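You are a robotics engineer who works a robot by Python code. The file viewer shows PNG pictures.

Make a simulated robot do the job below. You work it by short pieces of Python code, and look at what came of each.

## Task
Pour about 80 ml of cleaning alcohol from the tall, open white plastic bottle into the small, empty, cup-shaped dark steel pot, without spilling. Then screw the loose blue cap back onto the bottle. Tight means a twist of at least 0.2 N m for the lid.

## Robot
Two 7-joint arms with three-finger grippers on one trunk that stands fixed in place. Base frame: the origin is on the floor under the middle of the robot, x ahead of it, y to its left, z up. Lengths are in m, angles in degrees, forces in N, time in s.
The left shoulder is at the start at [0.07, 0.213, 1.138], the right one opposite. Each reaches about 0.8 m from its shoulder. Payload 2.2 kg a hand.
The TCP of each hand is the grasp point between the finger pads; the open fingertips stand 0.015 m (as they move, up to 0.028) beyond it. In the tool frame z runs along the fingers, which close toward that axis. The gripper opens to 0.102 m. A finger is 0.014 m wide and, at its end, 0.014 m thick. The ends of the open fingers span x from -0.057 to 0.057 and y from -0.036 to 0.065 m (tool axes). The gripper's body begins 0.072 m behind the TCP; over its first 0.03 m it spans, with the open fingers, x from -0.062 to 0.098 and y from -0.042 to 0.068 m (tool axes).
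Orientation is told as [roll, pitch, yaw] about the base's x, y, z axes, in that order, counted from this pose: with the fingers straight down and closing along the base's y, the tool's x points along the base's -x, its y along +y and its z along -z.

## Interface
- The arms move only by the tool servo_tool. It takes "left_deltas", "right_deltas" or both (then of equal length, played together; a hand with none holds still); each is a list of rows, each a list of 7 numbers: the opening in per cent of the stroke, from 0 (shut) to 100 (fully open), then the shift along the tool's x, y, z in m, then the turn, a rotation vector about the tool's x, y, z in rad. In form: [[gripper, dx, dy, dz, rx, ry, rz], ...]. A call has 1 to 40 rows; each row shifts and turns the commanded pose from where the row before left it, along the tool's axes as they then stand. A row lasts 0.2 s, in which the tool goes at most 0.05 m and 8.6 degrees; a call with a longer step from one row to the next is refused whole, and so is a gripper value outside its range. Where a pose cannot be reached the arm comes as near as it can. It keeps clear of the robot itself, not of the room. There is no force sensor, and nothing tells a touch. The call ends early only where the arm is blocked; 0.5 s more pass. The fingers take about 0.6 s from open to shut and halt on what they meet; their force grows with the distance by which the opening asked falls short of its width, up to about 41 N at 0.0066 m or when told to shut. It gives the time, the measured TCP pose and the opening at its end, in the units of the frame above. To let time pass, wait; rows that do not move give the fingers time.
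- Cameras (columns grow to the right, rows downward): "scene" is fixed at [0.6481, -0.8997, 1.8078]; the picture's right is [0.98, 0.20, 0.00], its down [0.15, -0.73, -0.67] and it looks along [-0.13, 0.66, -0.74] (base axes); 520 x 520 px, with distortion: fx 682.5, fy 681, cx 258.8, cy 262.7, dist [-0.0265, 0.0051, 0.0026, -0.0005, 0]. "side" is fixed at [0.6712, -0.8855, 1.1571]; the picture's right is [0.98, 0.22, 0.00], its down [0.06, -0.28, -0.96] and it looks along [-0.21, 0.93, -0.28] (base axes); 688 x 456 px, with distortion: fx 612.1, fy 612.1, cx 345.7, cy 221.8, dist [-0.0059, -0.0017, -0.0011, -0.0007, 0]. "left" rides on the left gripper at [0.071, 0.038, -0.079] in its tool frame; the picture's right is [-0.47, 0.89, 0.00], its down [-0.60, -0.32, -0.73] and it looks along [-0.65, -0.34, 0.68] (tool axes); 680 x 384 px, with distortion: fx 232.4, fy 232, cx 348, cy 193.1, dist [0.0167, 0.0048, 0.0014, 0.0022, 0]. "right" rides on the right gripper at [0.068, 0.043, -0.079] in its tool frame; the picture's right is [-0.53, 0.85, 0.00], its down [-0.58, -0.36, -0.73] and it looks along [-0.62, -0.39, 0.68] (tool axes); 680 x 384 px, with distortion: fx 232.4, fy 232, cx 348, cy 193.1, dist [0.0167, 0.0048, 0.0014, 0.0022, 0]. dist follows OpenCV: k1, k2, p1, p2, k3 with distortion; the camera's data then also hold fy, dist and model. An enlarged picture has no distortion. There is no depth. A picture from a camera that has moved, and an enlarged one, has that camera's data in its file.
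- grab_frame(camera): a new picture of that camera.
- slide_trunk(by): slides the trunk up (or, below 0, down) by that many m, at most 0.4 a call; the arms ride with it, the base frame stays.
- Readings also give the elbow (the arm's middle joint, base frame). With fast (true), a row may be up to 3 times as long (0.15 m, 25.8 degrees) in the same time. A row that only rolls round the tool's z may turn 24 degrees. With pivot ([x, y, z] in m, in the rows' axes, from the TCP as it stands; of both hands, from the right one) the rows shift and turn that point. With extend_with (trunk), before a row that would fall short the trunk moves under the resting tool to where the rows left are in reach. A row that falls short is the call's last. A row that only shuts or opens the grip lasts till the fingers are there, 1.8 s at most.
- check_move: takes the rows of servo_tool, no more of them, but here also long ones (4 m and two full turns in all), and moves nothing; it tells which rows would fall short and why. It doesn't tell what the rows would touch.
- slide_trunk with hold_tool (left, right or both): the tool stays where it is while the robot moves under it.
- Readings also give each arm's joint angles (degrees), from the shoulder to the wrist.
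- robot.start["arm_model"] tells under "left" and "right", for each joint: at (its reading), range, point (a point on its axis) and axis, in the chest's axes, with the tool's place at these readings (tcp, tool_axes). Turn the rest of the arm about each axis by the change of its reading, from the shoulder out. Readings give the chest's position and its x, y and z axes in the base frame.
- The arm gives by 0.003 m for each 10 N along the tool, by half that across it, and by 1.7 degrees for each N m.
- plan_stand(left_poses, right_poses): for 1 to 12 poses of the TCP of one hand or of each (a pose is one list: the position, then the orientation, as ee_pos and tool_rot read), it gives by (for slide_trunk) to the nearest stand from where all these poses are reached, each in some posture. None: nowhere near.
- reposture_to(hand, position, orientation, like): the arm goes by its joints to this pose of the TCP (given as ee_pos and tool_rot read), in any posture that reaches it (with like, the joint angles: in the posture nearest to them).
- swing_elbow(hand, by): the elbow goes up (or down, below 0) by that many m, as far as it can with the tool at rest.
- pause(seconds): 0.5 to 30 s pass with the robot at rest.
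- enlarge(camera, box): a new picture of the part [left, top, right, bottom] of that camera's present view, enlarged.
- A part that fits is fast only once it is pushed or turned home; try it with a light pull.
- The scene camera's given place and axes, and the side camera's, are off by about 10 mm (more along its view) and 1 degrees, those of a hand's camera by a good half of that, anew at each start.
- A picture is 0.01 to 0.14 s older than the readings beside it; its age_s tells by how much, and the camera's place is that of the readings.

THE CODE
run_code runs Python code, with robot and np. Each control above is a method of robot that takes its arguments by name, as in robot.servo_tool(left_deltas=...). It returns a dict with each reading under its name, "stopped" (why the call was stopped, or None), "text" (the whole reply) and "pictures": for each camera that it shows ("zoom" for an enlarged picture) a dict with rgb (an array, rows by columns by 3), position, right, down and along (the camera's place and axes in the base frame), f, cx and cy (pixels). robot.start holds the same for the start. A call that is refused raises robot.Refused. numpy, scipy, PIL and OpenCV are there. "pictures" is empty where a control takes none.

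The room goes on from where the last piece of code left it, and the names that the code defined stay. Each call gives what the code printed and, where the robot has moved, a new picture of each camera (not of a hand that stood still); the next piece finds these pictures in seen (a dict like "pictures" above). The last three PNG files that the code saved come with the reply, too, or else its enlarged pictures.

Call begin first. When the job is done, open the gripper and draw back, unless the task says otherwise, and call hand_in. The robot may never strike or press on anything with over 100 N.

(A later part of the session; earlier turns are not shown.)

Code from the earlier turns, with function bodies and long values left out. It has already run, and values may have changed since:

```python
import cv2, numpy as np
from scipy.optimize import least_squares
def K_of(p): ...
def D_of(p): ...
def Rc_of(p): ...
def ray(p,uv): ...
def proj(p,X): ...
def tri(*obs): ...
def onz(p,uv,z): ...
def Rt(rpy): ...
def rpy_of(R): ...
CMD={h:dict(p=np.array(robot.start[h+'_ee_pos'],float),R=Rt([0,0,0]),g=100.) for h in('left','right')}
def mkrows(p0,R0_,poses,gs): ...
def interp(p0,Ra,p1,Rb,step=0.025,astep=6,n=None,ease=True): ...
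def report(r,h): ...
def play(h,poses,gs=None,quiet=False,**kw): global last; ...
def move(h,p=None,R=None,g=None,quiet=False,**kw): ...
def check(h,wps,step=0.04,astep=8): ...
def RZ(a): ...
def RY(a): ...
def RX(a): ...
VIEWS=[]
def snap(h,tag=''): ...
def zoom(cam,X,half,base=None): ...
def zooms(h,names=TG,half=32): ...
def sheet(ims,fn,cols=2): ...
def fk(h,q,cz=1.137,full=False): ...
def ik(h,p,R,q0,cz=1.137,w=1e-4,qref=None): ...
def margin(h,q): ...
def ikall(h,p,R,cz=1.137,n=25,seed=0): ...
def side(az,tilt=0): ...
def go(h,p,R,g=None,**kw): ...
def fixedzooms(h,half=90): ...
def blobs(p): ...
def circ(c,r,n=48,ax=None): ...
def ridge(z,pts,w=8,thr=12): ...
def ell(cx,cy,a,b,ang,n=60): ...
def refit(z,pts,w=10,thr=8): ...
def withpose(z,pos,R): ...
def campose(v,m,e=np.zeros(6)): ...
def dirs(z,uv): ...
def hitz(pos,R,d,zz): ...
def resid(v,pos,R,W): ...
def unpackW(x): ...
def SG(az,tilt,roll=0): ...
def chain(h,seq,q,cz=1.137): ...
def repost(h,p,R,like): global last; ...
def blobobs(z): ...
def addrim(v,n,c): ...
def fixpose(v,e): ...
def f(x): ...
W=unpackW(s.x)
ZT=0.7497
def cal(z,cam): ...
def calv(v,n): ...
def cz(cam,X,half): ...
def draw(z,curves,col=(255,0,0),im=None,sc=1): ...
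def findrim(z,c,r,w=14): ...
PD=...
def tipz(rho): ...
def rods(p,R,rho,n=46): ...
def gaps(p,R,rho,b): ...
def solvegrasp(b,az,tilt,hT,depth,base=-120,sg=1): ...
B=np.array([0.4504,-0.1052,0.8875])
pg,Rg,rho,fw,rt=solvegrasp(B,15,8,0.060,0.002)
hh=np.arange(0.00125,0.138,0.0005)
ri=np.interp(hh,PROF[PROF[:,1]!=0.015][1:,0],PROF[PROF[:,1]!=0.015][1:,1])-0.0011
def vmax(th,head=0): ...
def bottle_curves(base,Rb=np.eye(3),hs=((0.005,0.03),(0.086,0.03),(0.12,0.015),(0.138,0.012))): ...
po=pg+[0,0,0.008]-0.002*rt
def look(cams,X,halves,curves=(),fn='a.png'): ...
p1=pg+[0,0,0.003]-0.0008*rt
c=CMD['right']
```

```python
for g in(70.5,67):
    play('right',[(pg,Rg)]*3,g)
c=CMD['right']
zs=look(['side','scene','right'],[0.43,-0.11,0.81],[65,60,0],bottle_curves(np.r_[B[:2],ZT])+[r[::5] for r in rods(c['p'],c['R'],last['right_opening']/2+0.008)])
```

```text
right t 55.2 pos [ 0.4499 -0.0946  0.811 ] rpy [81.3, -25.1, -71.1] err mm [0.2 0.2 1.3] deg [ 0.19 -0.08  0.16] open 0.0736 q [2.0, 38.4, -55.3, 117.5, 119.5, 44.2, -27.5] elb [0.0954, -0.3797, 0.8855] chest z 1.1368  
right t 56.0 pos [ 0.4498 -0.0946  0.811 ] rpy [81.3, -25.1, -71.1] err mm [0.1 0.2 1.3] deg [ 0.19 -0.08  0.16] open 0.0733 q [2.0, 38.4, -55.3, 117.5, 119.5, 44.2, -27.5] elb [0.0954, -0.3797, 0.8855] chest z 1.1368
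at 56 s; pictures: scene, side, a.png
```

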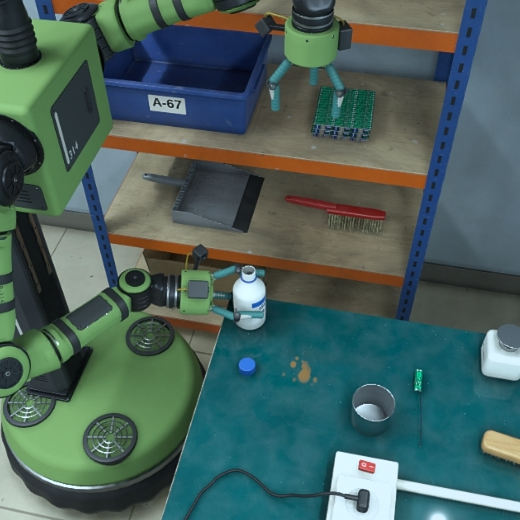

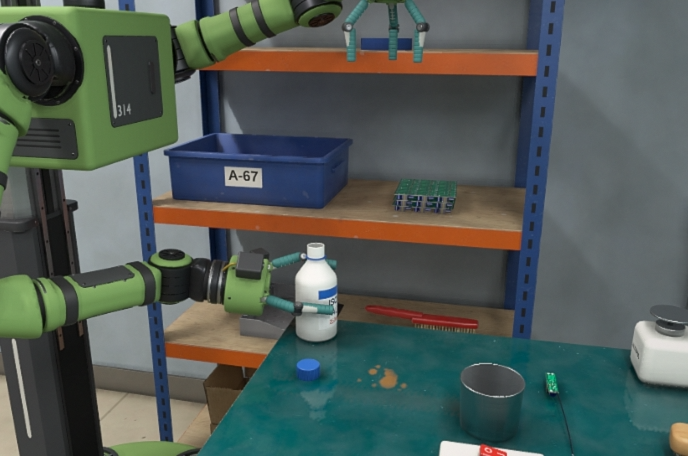

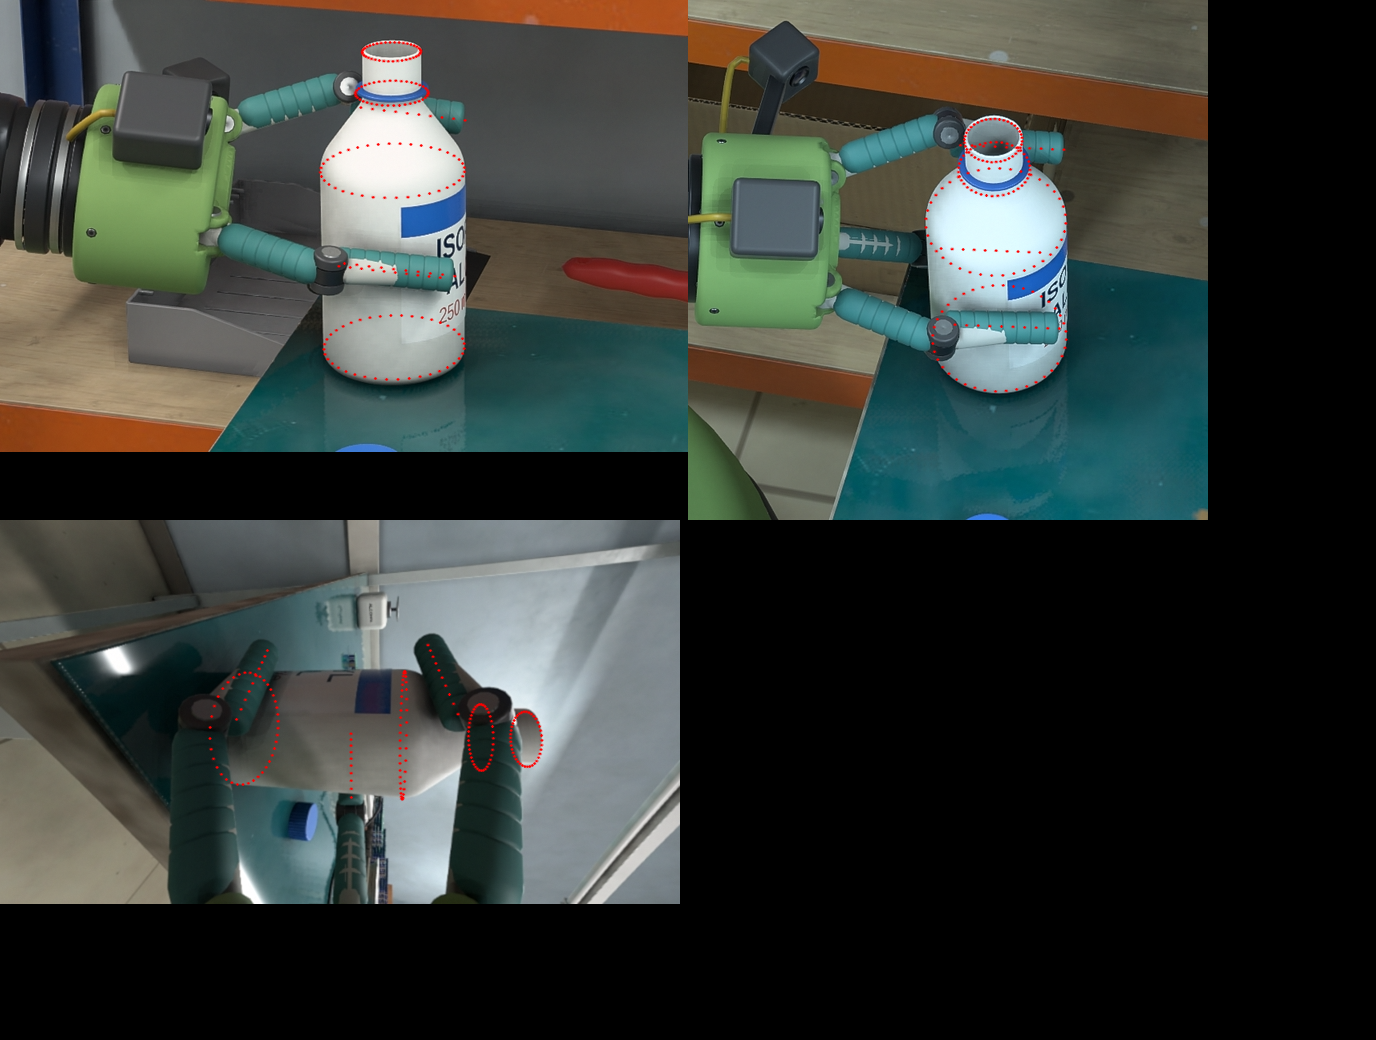

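```python
Rb0=RZ(15);Bb=np.r_[B[:2],ZT]
TB=dict(p=Rg.T@(Bb-pg),R=Rg.T@Rb0)
def bottle_now():
    c=CMD['right'];return c['p']+c['R']@TB['p'],c['R']@TB['R']
def tool_for(base,Rb):
    R=Rb@TB['R'].T;return base-R@TB['p'],R
move('right',pg+[0,0,0.04],n=10)
b,Rb=bottle_now()
zs=look(['side','scene','right'],b+[0,0,0.065],[60,56,0],bottle_curves(b,Rb))
```

```text
right t 58.4 pos [ 0.4503 -0.0951  0.8496] rpy [81.3, -25.1, -71.1] err mm [ 0.6 -0.3 -0.1] deg [ 0.19 -0.08  0.16] open 0.0733 q [4.3, 40.6, -55.2, 125.3, 128.3, 48.1, -35.6] elb [0.1042, -0.3926, 0.8948] chest z 1.1368
at 58 s; pictures: scene, right, side, a.png
```

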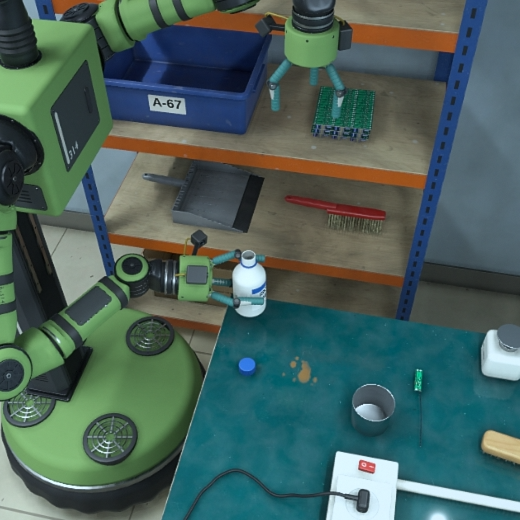

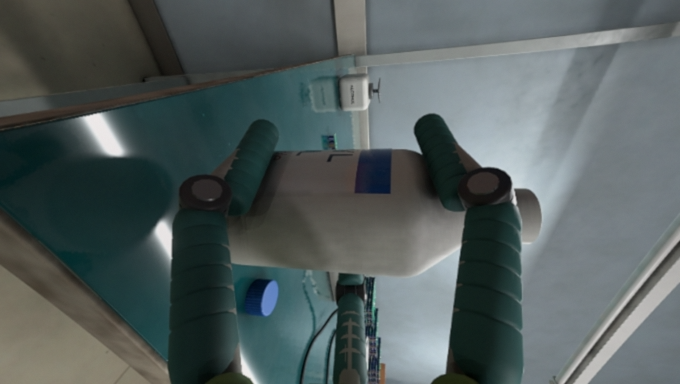

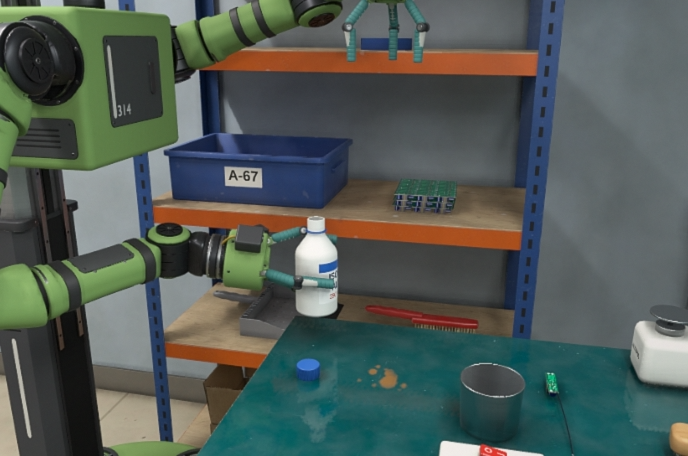

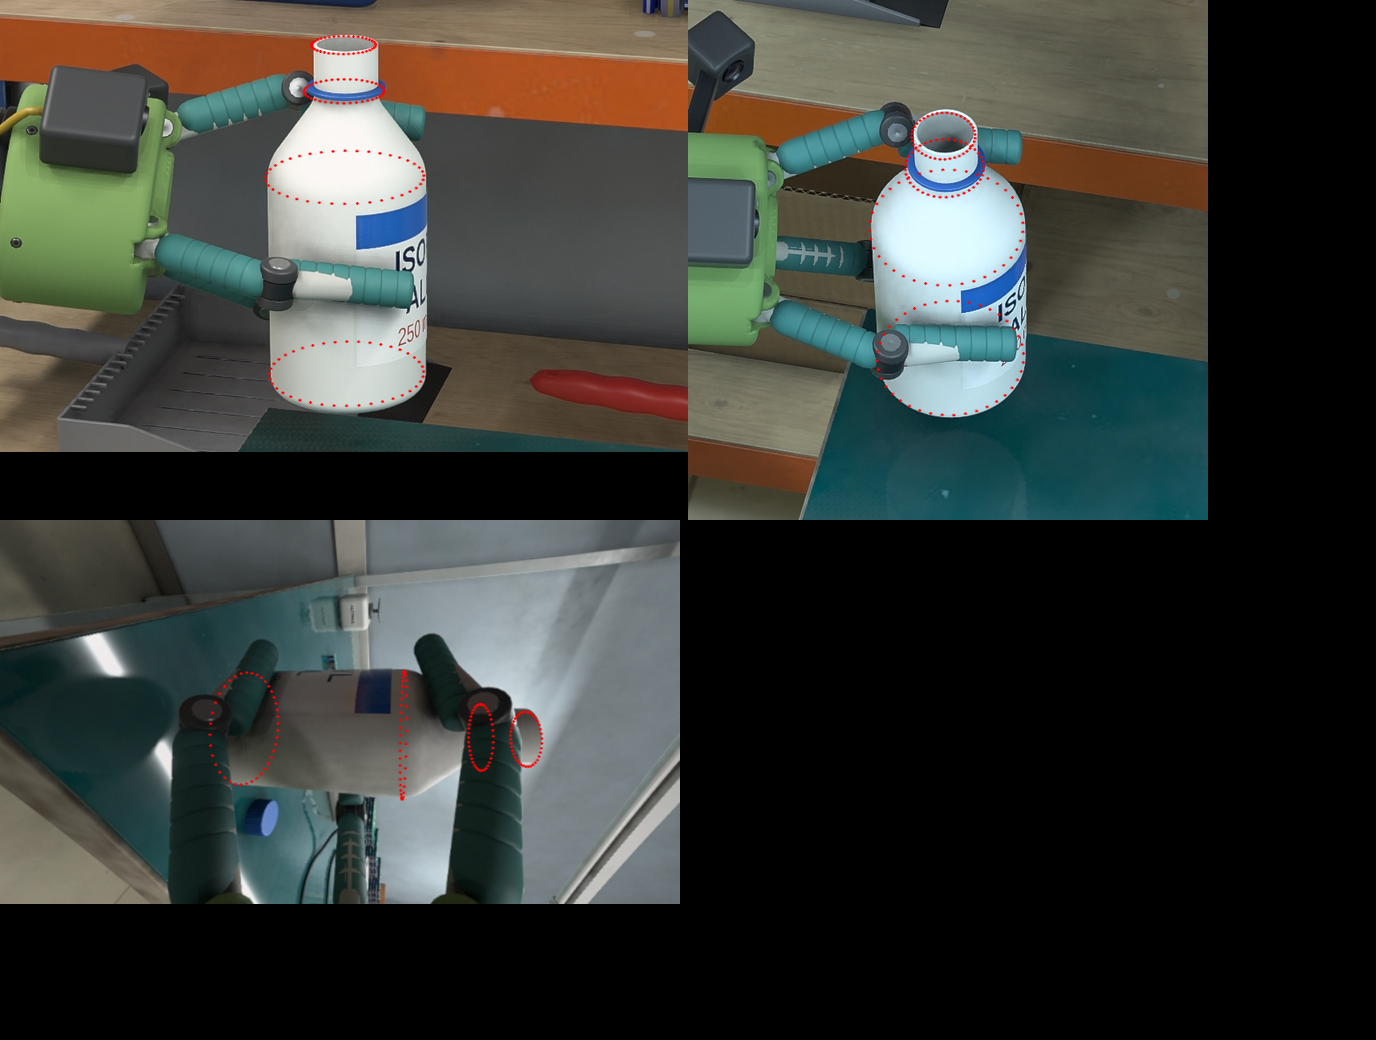

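```python
POT=W['pot'].copy()
zp={c:cz(c,[0.70,-0.281,0.78],h) for c,h in(('side',48),('scene',44))}
for c in zp: print(c,findrim(zp[c],POT[:3],POT[3],6)[0])
EMPTY=zp['scene']
def potc(h,r,n=60): return circ([POT[0],POT[1],ZT+h],r,n)
cur=[potc(0.0595,0.0346),potc(0.0,0.032),potc(0.002,0.0312)]
z7=calv(VIEWS[7],'pot');z6=calv(VIEWS[6],'pot')
def crop(z,X,half,sc):
    u,v=np.round(proj(z,X)[0]).astype(int);d=dict(z);l,t=max(0,u-half),max(0,v-half)
    d['rgb']=cv2.resize(z['rgb'][t:v+half,l:u+half],None,fx=sc,fy=sc,interpolation=cv2.INTER_CUBIC)
    d['f']=z['f']*sc;d['cx']=(z['cx']-l+.5)*sc-.5;d['cy']=(z['cy']-t+.5)*sc-.5;return d
PC=np.array([POT[0],POT[1],0.78])
sheet([draw(crop(zp['side'],PC,220,1.6),cur),draw(crop(zp['scene'],PC,175,2),cur),draw(crop(z7,PC,115,3),cur),draw(crop(z6,PC,140,2.5),cur)],'a.png')
```

```text
side [ 0.7001 -0.2811  0.0345]
scene [ 0.7001 -0.281   0.0345]
at 58 s; pictures: a.png
```

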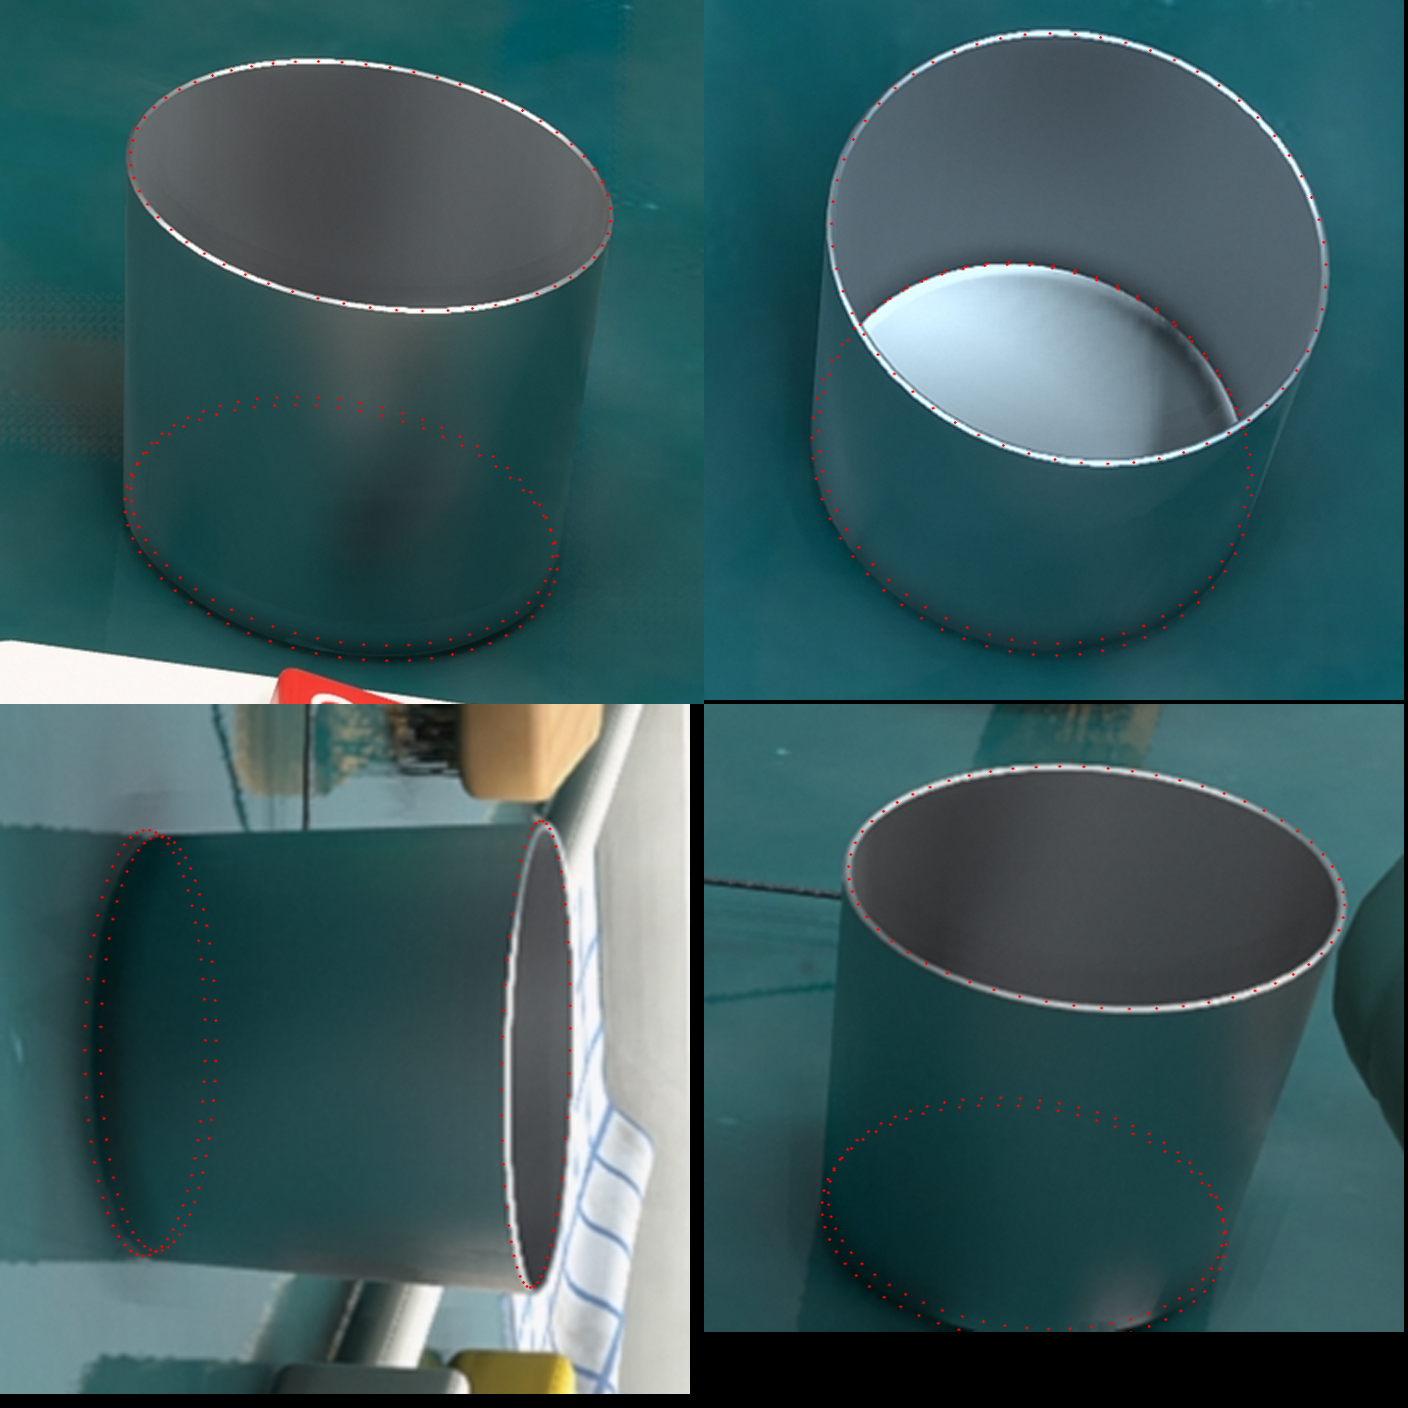

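```python
def potvol(h):
    hs=np.linspace(0.0014,h,50);return float(np.trapezoid(np.pi*(0.031+0.05*hs)**2,hs)*1e6)
print({h:round(potvol(h/1000),1) for h in(10,15,20,24,26,27,28,30)})
PSI=0.;INS=0.027
def pour_pose(th,hl,ins=None):
    ins=INS if ins is None else ins
    Rb=RZ(PSI)@RX(th);d=RZ(PSI)@np.array([0,-1.,0])
    lip=np.r_[POT[:2],ZT+hl]-d*(0.034-ins)
    return tool_for(lip-Rb@np.array([0,-0.012,0.138]),Rb)
cloudB=np.concatenate([circ([0,0,h],r,48) for h,r in PD[::5]])@TB['R'].T+TB['p']
def tube(a,b,r):
    a,b=np.array(a,float),np.array(b,float);d=(b-a)/np.linalg.norm(b-a);u=np.cross(d,[0.3,0.5,0.1]);u/=np.linalg.norm(u);v=np.cross(d,u)
    return np.array([a+(b-a)*s+r*(np.cos(t)*u+np.sin(t)*v) for s in np.linspace(0,1,12) for t in np.linspace(0,6.283,16)])
def gripcloud(rho):
    o=[tube([0,0,-0.072],[0,0,-0.13],0.043),tube([0,0,-0.13],[0,0,-0.25],0.042),tube([-0.05,0,-0.075],[-0.05,0,-0.115],0.022),tube([0.075,0.043,-0.065],[0.075,0.043,-0.105],0.022)]
    for a in np.radians([90,210,330]):
        e=np.array([np.cos(a),np.sin(a),0]);n=np.array([-e[1],e[0],0]);tz=tipz(rho);k=e*(rho+0.009)+[0,0,tz-0.047]
        o+=[tube(e*rho+[0,0,tz],e*rho+[0,0,tz-0.046],0.007),tube(k-0.009*n,k+0.009*n,0.007),tube(k,e*0.033+[0,0,-0.072],0.008),tube(e*(rho+0.003)+[0,0,tz-0.02],k,0.004)]
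    return np.concatenate(o)
cloud=np.concatenate([cloudB,gripcloud(0.046)])
def clear(p,R):
    X=cloud@R.T+p;h=X[:,2]-ZT;r=np.linalg.norm(X[:,:2]-POT[:2],axis=1)
    return h.min(),np.hypot(np.clip(r-0.035,0,None),np.clip(h-0.06,0,None)).min()
HL={}
for th in range(0,101,5):
    for hl in np.arange(0.07,0.25,0.001):
        a,b=clear(*pour_pose(th,hl))
        if a>0.012 and b>0.007: HL[th]=round(hl,3);break
print(HL)
```

```text
{10: 26.4, 15: 42.2, 20: 58.1, 24: 71.1, 26: 77.6, 27: 80.9, 28: 84.2, 30: 90.8}
{0: np.float64(0.205), 5: np.float64(0.206), 10: np.float64(0.206), 15: np.float64(0.204), 20: np.float64(0.201), 25: np.float64(0.18), 30: np.float64(0.164), 35: np.float64(0.162), 40: np.float64(0.157), 45: np.float64(0.148), 50: np.float64(0.141), 55: np.float64(0.111), 60: np.float64(0.105), 65: np.float64(0.098), 70: np.float64(0.092), 75: np.float64(0.086), 80: np.float64(0.082), 85: np.float64(0.078), 90: np.float64(0.074), 95: np.float64(0.071), 100: np.float64(0.07)}
at 58 s; pictures: none, as the robot has not moved
```

```python
TH=[0,20,35,45,50,55,60,65,70,75,80,85,90,95,100]
HH=[0.185,0.178,0.165,0.151,0.143,0.127,0.110,0.100,0.094,0.088,0.084,0.080,0.077,0.075,0.074]
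II=[-0.055,-0.02,0.008,0.021,0.024,0.026,0.027,0.027,0.027,0.027,0.027,0.027,0.027,0.027,0.027]
def PP(th): return pour_pose(th,np.interp(th,TH,HH),np.interp(th,TH,II))
print([(t,)+tuple(np.round(np.array(clear(*PP(t)))*1000).tolist()) for t in np.arange(0,101,2.5).tolist()])
c=CMD['right']
poses=interp(c['p'],c['R'],*PP(0),step=0.04,astep=8,ease=False)+[PP(t) for t in range(5,101,5)]
print(PP(0)[0],min(clear(*p)[1] for p in poses))
print(robot.check_move(right_deltas=mkrows(c['p'],c['R'],poses,[c['g']]*len(poses)))['text'])
```

```text
[(0.0, 47.0, 36.0), (2.5, 46.0, 37.0), (5.0, 45.0, 37.0), (7.5, 44.0, 35.0), (10.0, 43.0, 33.0), (12.5, 43.0, 32.0), (15.0, 43.0, 30.0), (17.5, 43.0, 29.0), (20.0, 44.0, 28.0), (22.5, 43.0, 26.0), (25.0, 43.0, 24.0), (27.5, 43.0, 22.0), (30.0, 43.0, 21.0), (32.5, 43.0, 20.0), (35.0, 44.0, 18.0), (37.5, 43.0, 17.0), (40.0, 43.0, 16.0), (42.5, 43.0, 14.0), (45.0, 43.0, 13.0), (47.5, 42.0, 12.0), (50.0, 42.0, 11.0), (52.5, 39.0, 10.0), (55.0, 35.0, 12.0), (57.5, 31.0, 14.0), (60.0, 27.0, 12.0), (62.5, 27.0, 10.0), (65.0, 27.0, 9.0), (67.5, 27.0, 9.0), (70.0, 27.0, 9.0), (72.5, 27.0, 8.0), (75.0, 28.0, 8.0), (77.5, 29.0, 9.0), (80.0, 30.0, 9.0), (82.5, 31.0, 9.0), (85.0, 31.0, 9.0), (87.5, 32.0, 10.0), (90.0, 32.0, 10.0), (92.5, 33.0, 10.0), (95.0, 34.0, 11.0), (97.5, 35.0, 12.0), (100.0, 37.0, 13.0)]
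[ 0.7022 -0.1698  0.8567] 0.008269934497225394
every row is in reach
at 58 s; pictures: scene, side
```

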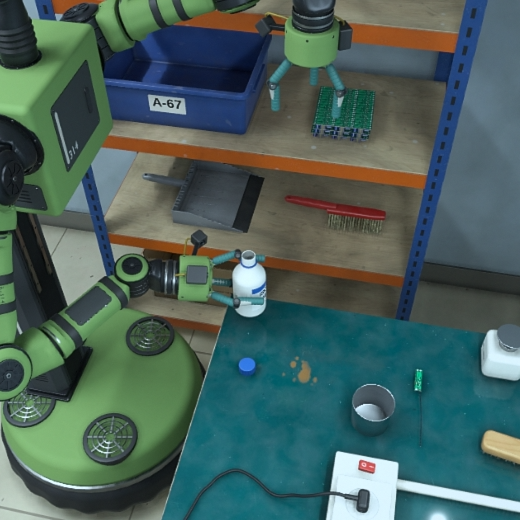

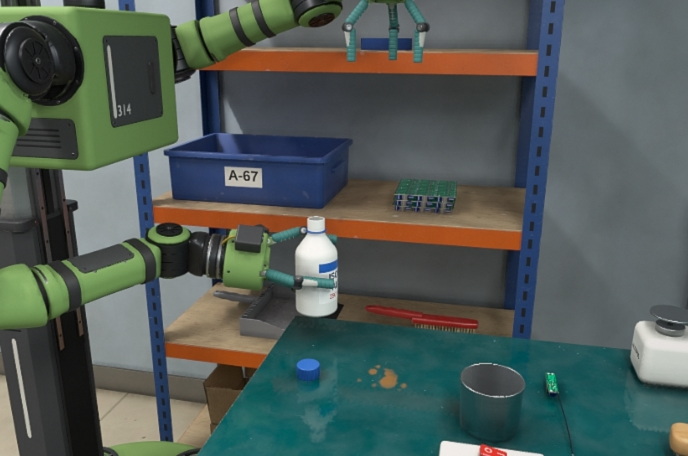

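```python
move('right',*PP(0),n=25)
THN=0.
b,Rb=bottle_now()
zs=look(['side','scene','right'],[0.70,-0.23,0.84],[100,75,0],bottle_curves(b,Rb)+[potc(0.0595,0.0346)])
```

```text
right t 63.6 pos [ 0.7027 -0.1703  0.8581] rpy [81.3, -25.1, -85.9] err mm [ 0.5 -0.5  1.4] deg [ 0.16 -0.13  0.36] open 0.0733 q [35.5, 23.5, -47.7, 76.7, 142.5, 34.9, -34.4] elb [0.2497, -0.3132, 0.9132] chest z 1.1368
at 64 s; pictures: scene, right, side, a.png
```

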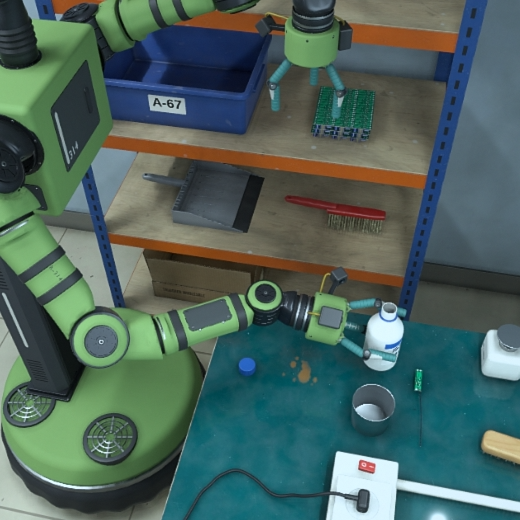

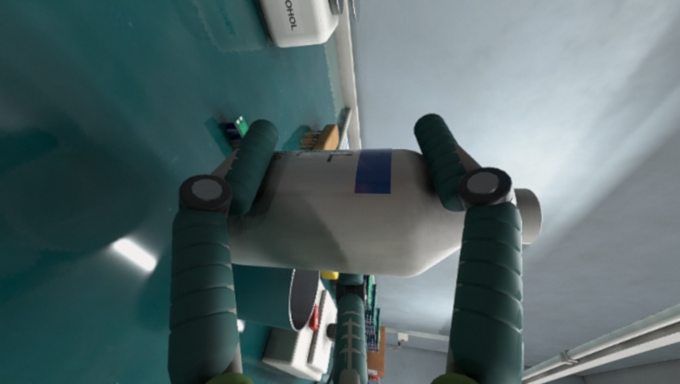

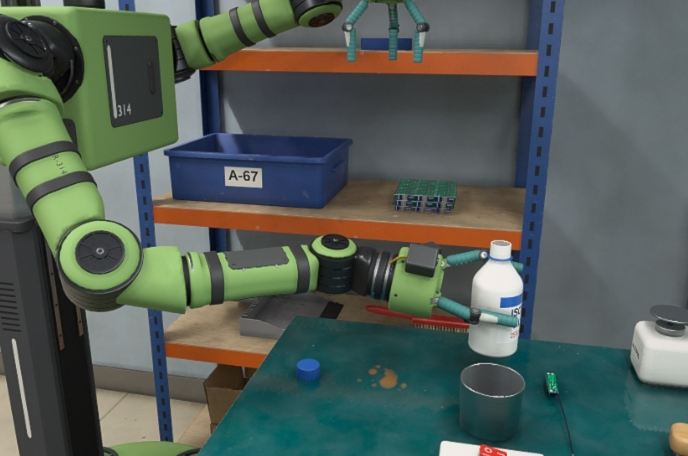

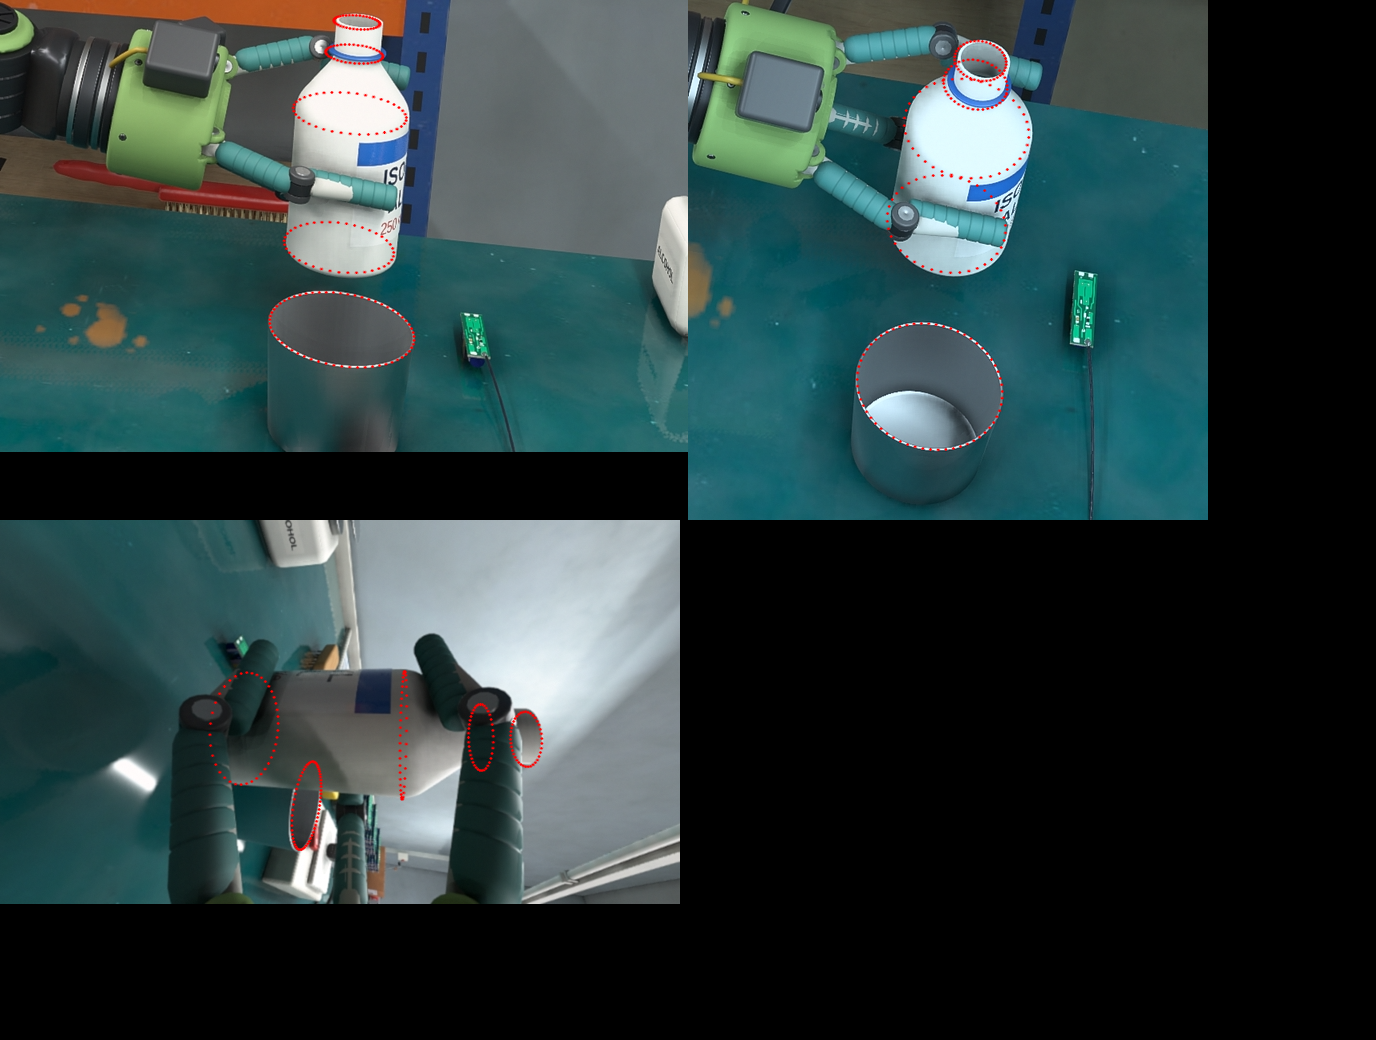

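```python
def tilt(th,rate=8.,hold=0,quiet=False):
    global THN
    n=max(1,int(np.ceil(abs(th-THN)/rate/0.2)));s=np.arange(1,n+1)/n
    if n>5: s=0.5*s+0.5*s*s*(3-2*s)
    r=play('right',[PP(THN+(th-THN)*k) for k in s]+[PP(th)]*hold,quiet=quiet);THN=th;return r
def pourlook(fn='a.png',over=False):
    b,Rb=bottle_now();m=b+Rb@[0,0,0.138]
    zs=[cz('side',(m+[0.70,-0.281,0.81])/2,48),cz('scene',(m+2*np.array([0.70,-0.281,0.79]))/3,44),cz('right',m+[0,0,-0.015],80)]
    cur=bottle_curves(b,Rb)[2:]+[potc(0.0595,0.0346,30)] if over else []
    sheet([draw(z,cur) for z in zs],fn);return zs
tilt(50,10)
zs=pourlook(over=True)
```

```text
right t 68.9 pos [ 0.7023 -0.1959  0.8596] rpy [84.2, 24.5, -86.2] err mm [0.1 1.1 0. ] deg [-0.16  0.13  0.08] open 0.0733 q [26.9, 19.5, -27.4, 75.7, 148.8, 15.6, -5.7] elb [0.2236, -0.3033, 0.8914] chest z 1.1368
at 69 s; pictures: scene, right, side, a.png
```

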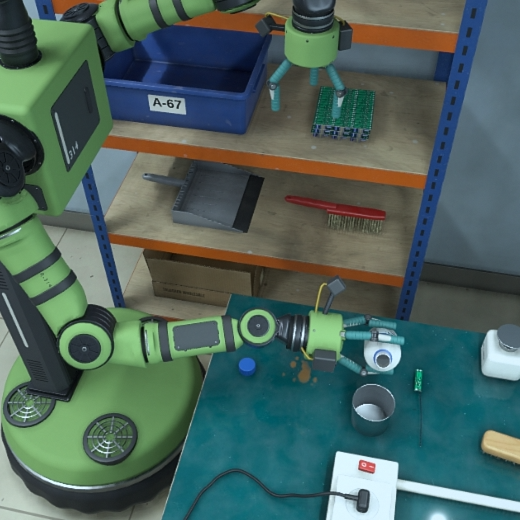

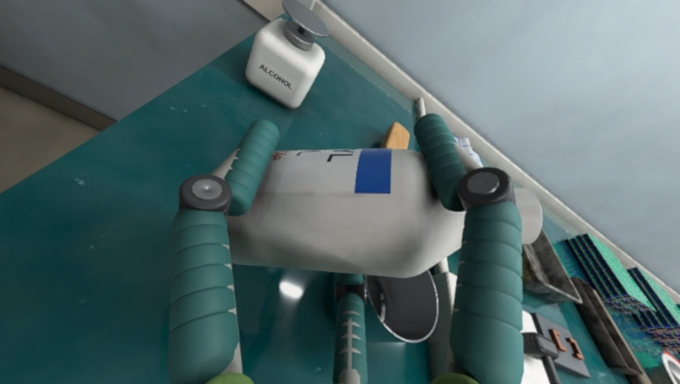

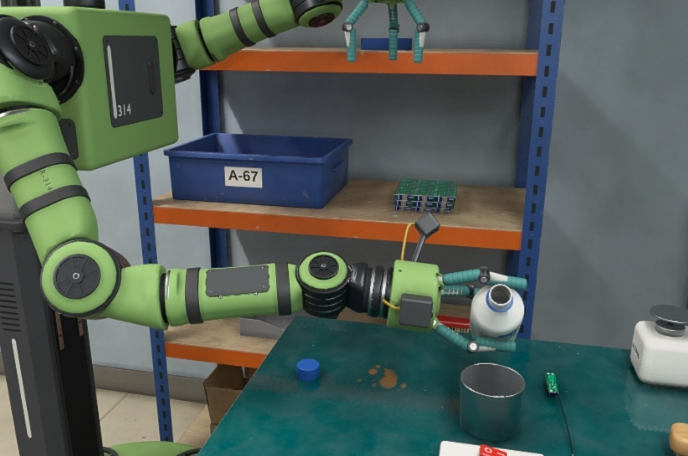

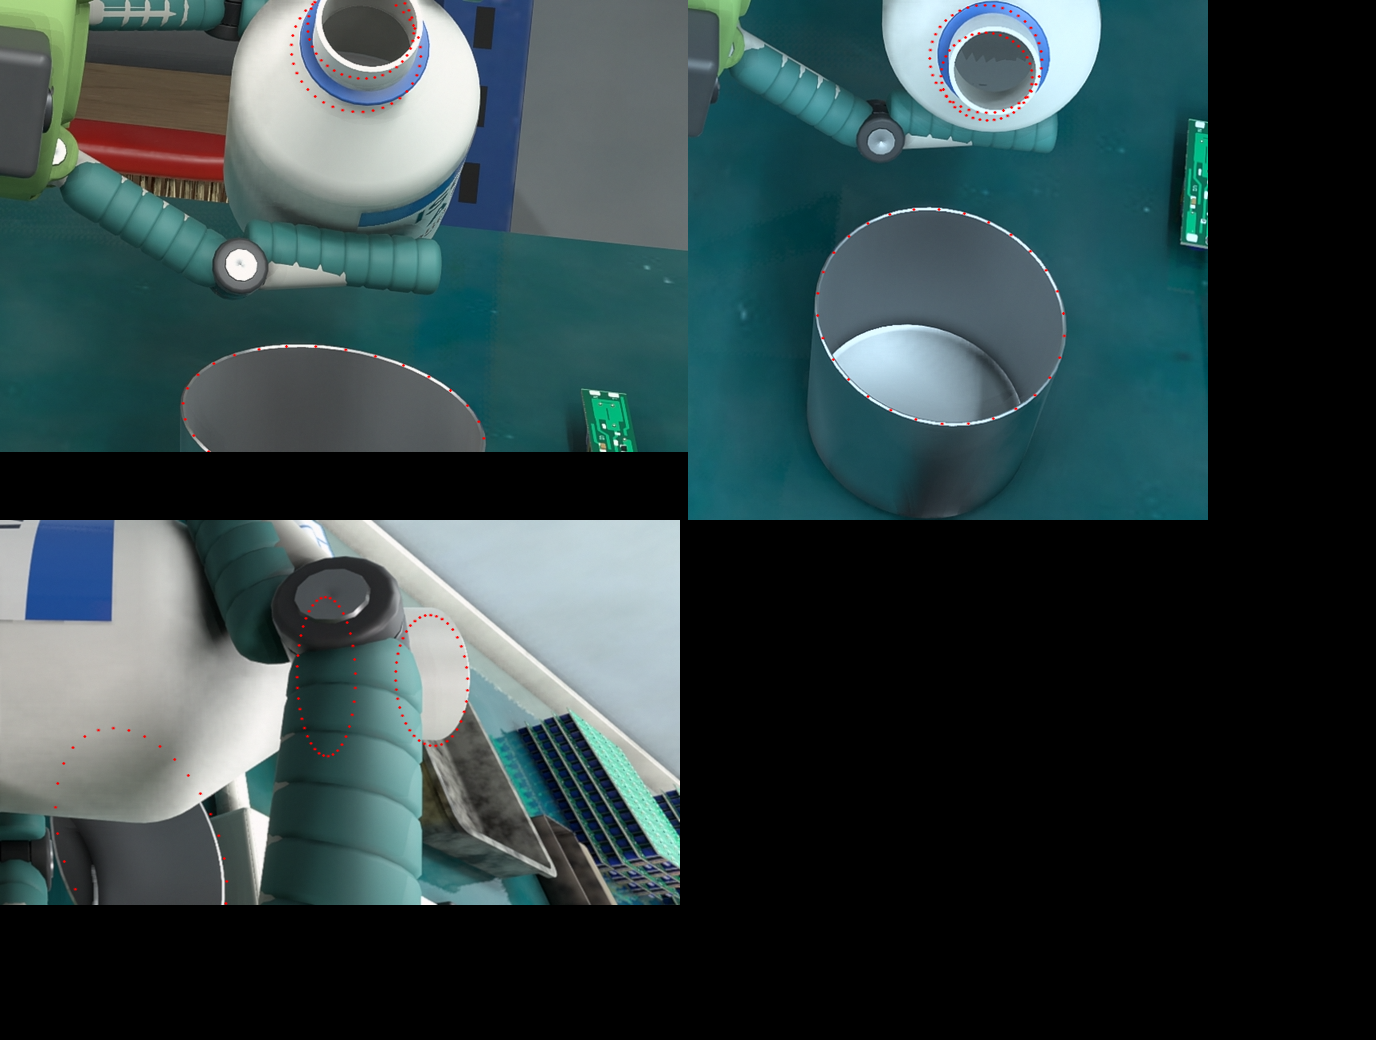

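```python
r=robot.swing_elbow(hand='right',by=0.06);last=r;report(r,'right')
q=np.array(r['right_joint angles'])
chain('right',[(t,)+PP(t) for t in(50,60,70,80,90,95)],q)
b,Rb=bottle_now();m=b+Rb@[0,0,0.138]
sheet([cz('side',m,38),cz('scene',m,44)],'a.png')
```

```text
right t 70.3 pos [ 0.702  -0.1958  0.8592] rpy [84.2, 24.5, -86.2] err mm [-0.2  1.2 -0.4] deg [-0.16  0.13  0.08] open 0.0733 q [40.5, 32.7, -58.6, 75.6, 133.9, 28.5, 35.7] elb [0.2552, -0.3555, 0.9477] chest z 1.1372  
50 [ 41.  33. -58.  76. 134.  29.  36.] 0.0 elb [ 0.2549 -0.3555  0.9437] wr [ 0.4908 -0.2197  0.8787]
60 [ 37.  29. -53.  71. 122.  24.  52.] 0.0 elb [ 0.2476 -0.3395  0.9266] wr [ 0.4908 -0.221   0.8548]
70 [ 34.  27. -49.  69. 114.  22.  66.] 0.0 elb [ 0.2432 -0.3311  0.9181] wr [ 0.4908 -0.221   0.8481]
80 [ 33.  26. -45.  69. 109.  20.  78.] 0.0 elb [ 0.2396 -0.3268  0.9131] wr [ 0.4908 -0.2226  0.8472]
90 [ 32.  25. -43.  69. 105.  19.  90.] 0.0 elb [ 0.2365 -0.3252  0.91  ] wr [ 0.4908 -0.2257  0.8489]
95 [ 31.  25. -41.  70. 103.  18.  96.] 0.0 elb [ 0.2349 -0.3252  0.9088] wr [ 0.4908 -0.2278  0.8511]
at 70 s; pictures: scene, side, a.png
```

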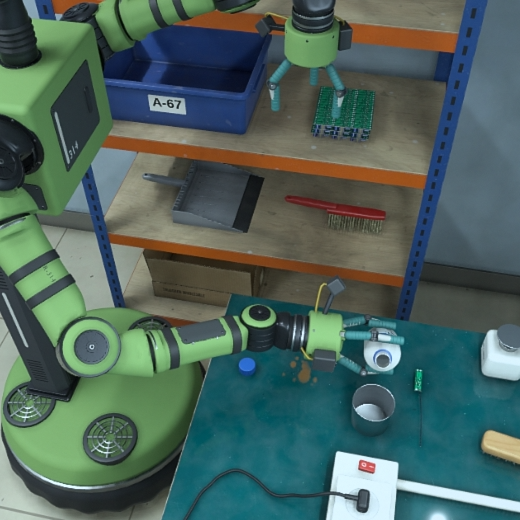

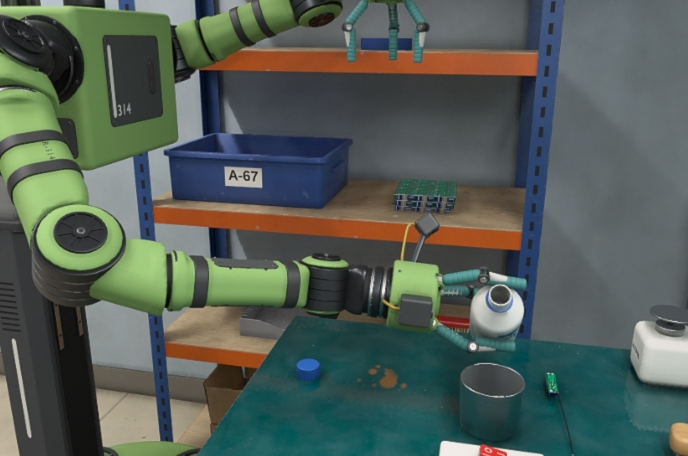

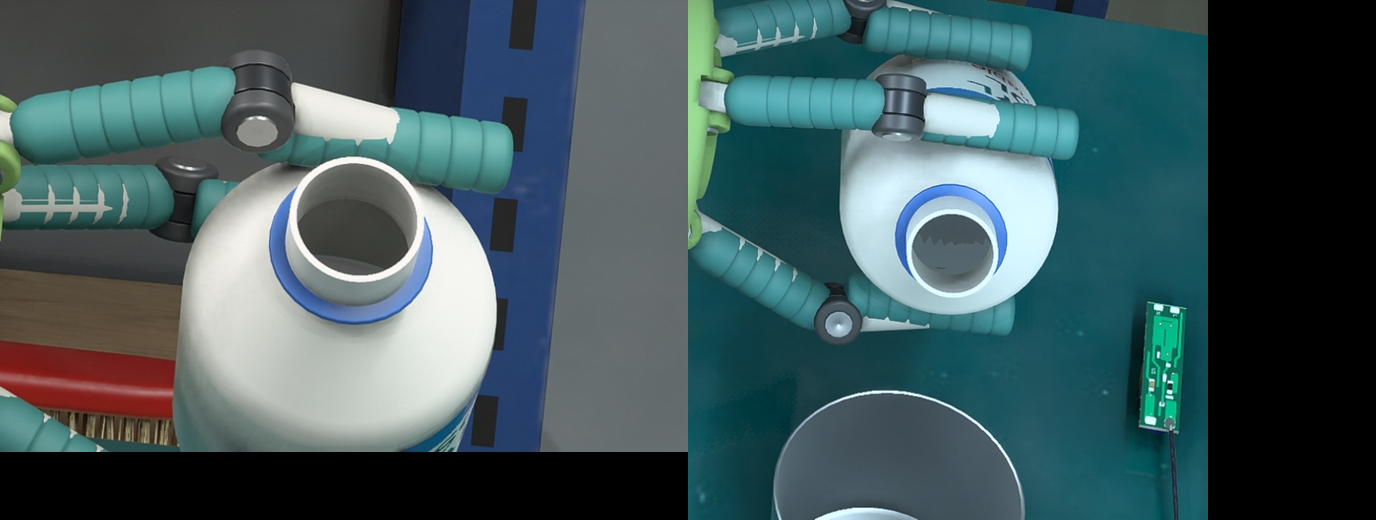

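```python
def fill_from(z,uv,shift=np.zeros(3)):
    b,Rb=bottle_now();b=b+shift;o,d=ray(z,uv);t=np.arange(0.4,1.4,0.0002);X=o+t[:,None]*d;L=(X-b)@Rb
    ins=(L[:,2]>0.001)&(L[:,2]<0.138)&(np.hypot(L[:,0],L[:,1])<np.interp(L[:,2],hh,ri))
    k=np.where(ins)[0][-1];lipz=(b+Rb@[0,-0.0109,0.138])[2];head=X[k,2]-lipz
    return L[k],head,vmax(THN,head)
def mouthfit(zs):
    b,Rb=bottle_now();qs=[refit(z,proj(z,circ([0,0,0.138],0.0114,60)@Rb.T+b),w=10) for z in zs]
    def f(x):
        o=[]
        for z,q in zip(zs,qs):
            d=dirs(z,q)@Rc_of(z).T@Rb;p=(z['position']-b-x)@Rb;X=p+d*((0.138-p[2])/d[:,2])[:,None];o+=list(np.hypot(X[:,0],X[:,1])-0.0114)
        return np.array(o)*1000
    s=least_squares(f,np.zeros(3),x_scale=1e-3,loss='soft_l1',f_scale=0.2);return s.x,np.std(s.fun)
zs=[cz('side',m,38),cz('scene',m,44)]
sh,e=mouthfit(zs);print(sh,e)
print(fill_from(zs[0],(345,257),sh))
tilt(62,5,hold=3)
zs=pourlook()
```

```text
[0.0016 0.0018 0.0007] 0.08575494198436956
(array([0.004 , 0.0286, 0.0184]), np.float64(-0.04659390060183688), 134.66635472578173)
right t 73.4 pos [ 0.7029 -0.1959  0.8394] rpy [85.0, 36.5, -86.2] err mm [ 0.7 -1.2  0.7] deg [-0.14  0.26 -0.29] open 0.0733 q [35.8, 28.2, -51.4, 70.0, 120.8, 23.5, 53.9] elb [0.246, -0.3373, 0.9262] chest z 1.1377
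at 73 s; pictures: scene, right, side, a.png
```

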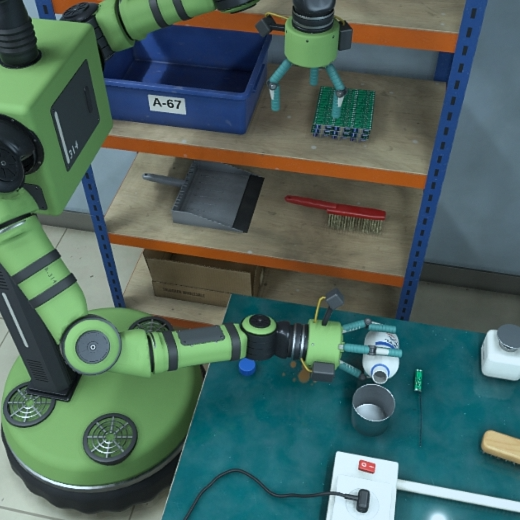

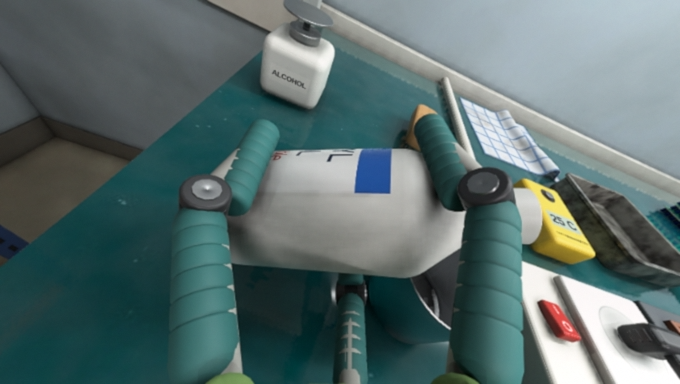

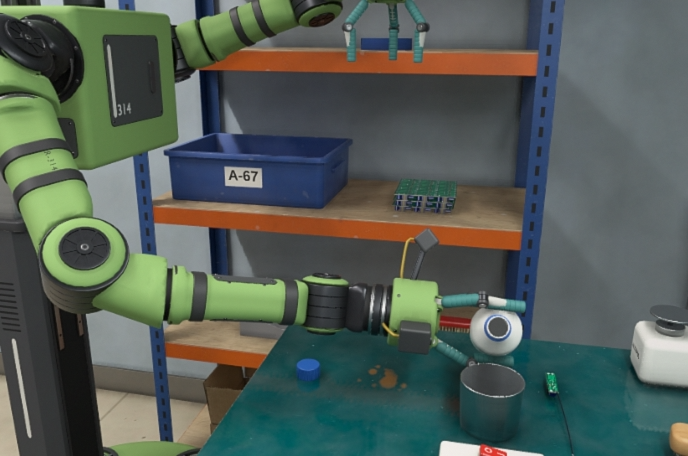

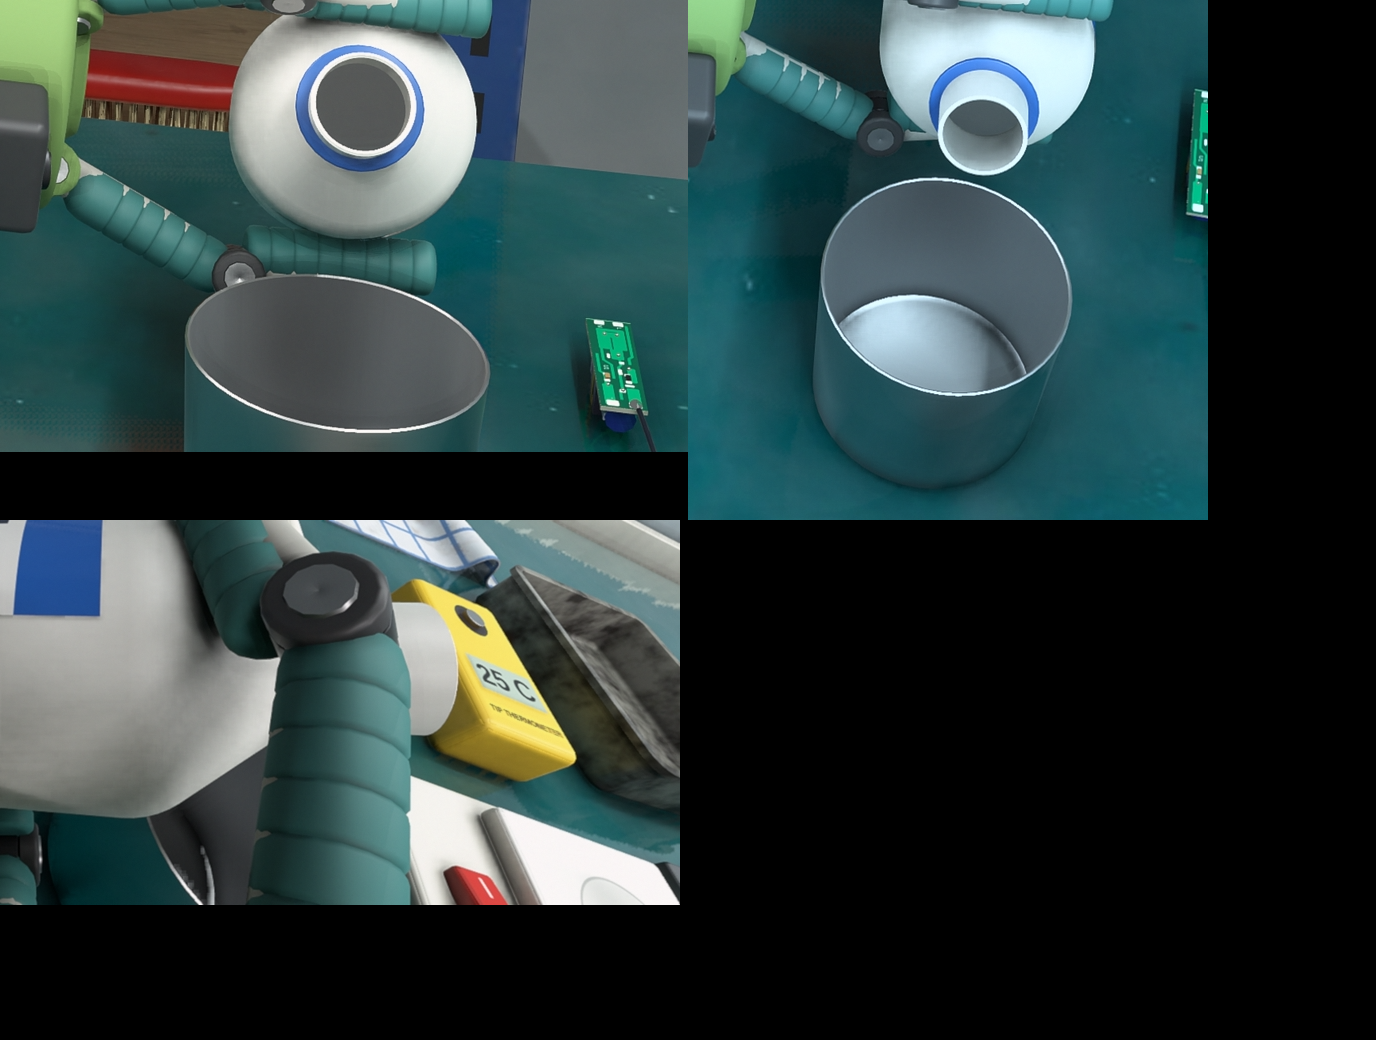

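```python
TB0=dict(p=TB['p'].copy(),R=TB['R'].copy())
TB['p']=TB['p']+PP(50)[1].T@sh
tilt(70,4,hold=3);z1=pourlook('a.png')
tilt(74,3,hold=3);z2=pourlook('a.png')
sheet(z1[:2]+z2[:2],'a.png')
```

```text
right t 76.1 pos [ 0.7007 -0.1959  0.8367] rpy [86.3, 44.7, -84.9] err mm [ 0.1 -1.3  0.1] deg [ 0.11 -0.09  0.18] open 0.0733 q [33.9, 27.2, -48.2, 69.3, 113.3, 21.5, 66.5] elb [0.2416, -0.3333, 0.9157] chest z 1.1369  
right t 78.2 pos [ 0.7005 -0.1956  0.837 ] rpy [86.2, 48.7, -85.1] err mm [-0.1 -1.3 -0.3] deg [0.09 0.32 0.06] open 0.0733 q [33.2, 26.6, -46.6, 69.3, 112.5, 20.6, 70.1] elb [0.2379, -0.3287, 0.9154] chest z 1.1369
at 78 s; pictures: scene, right, side, a.png
```

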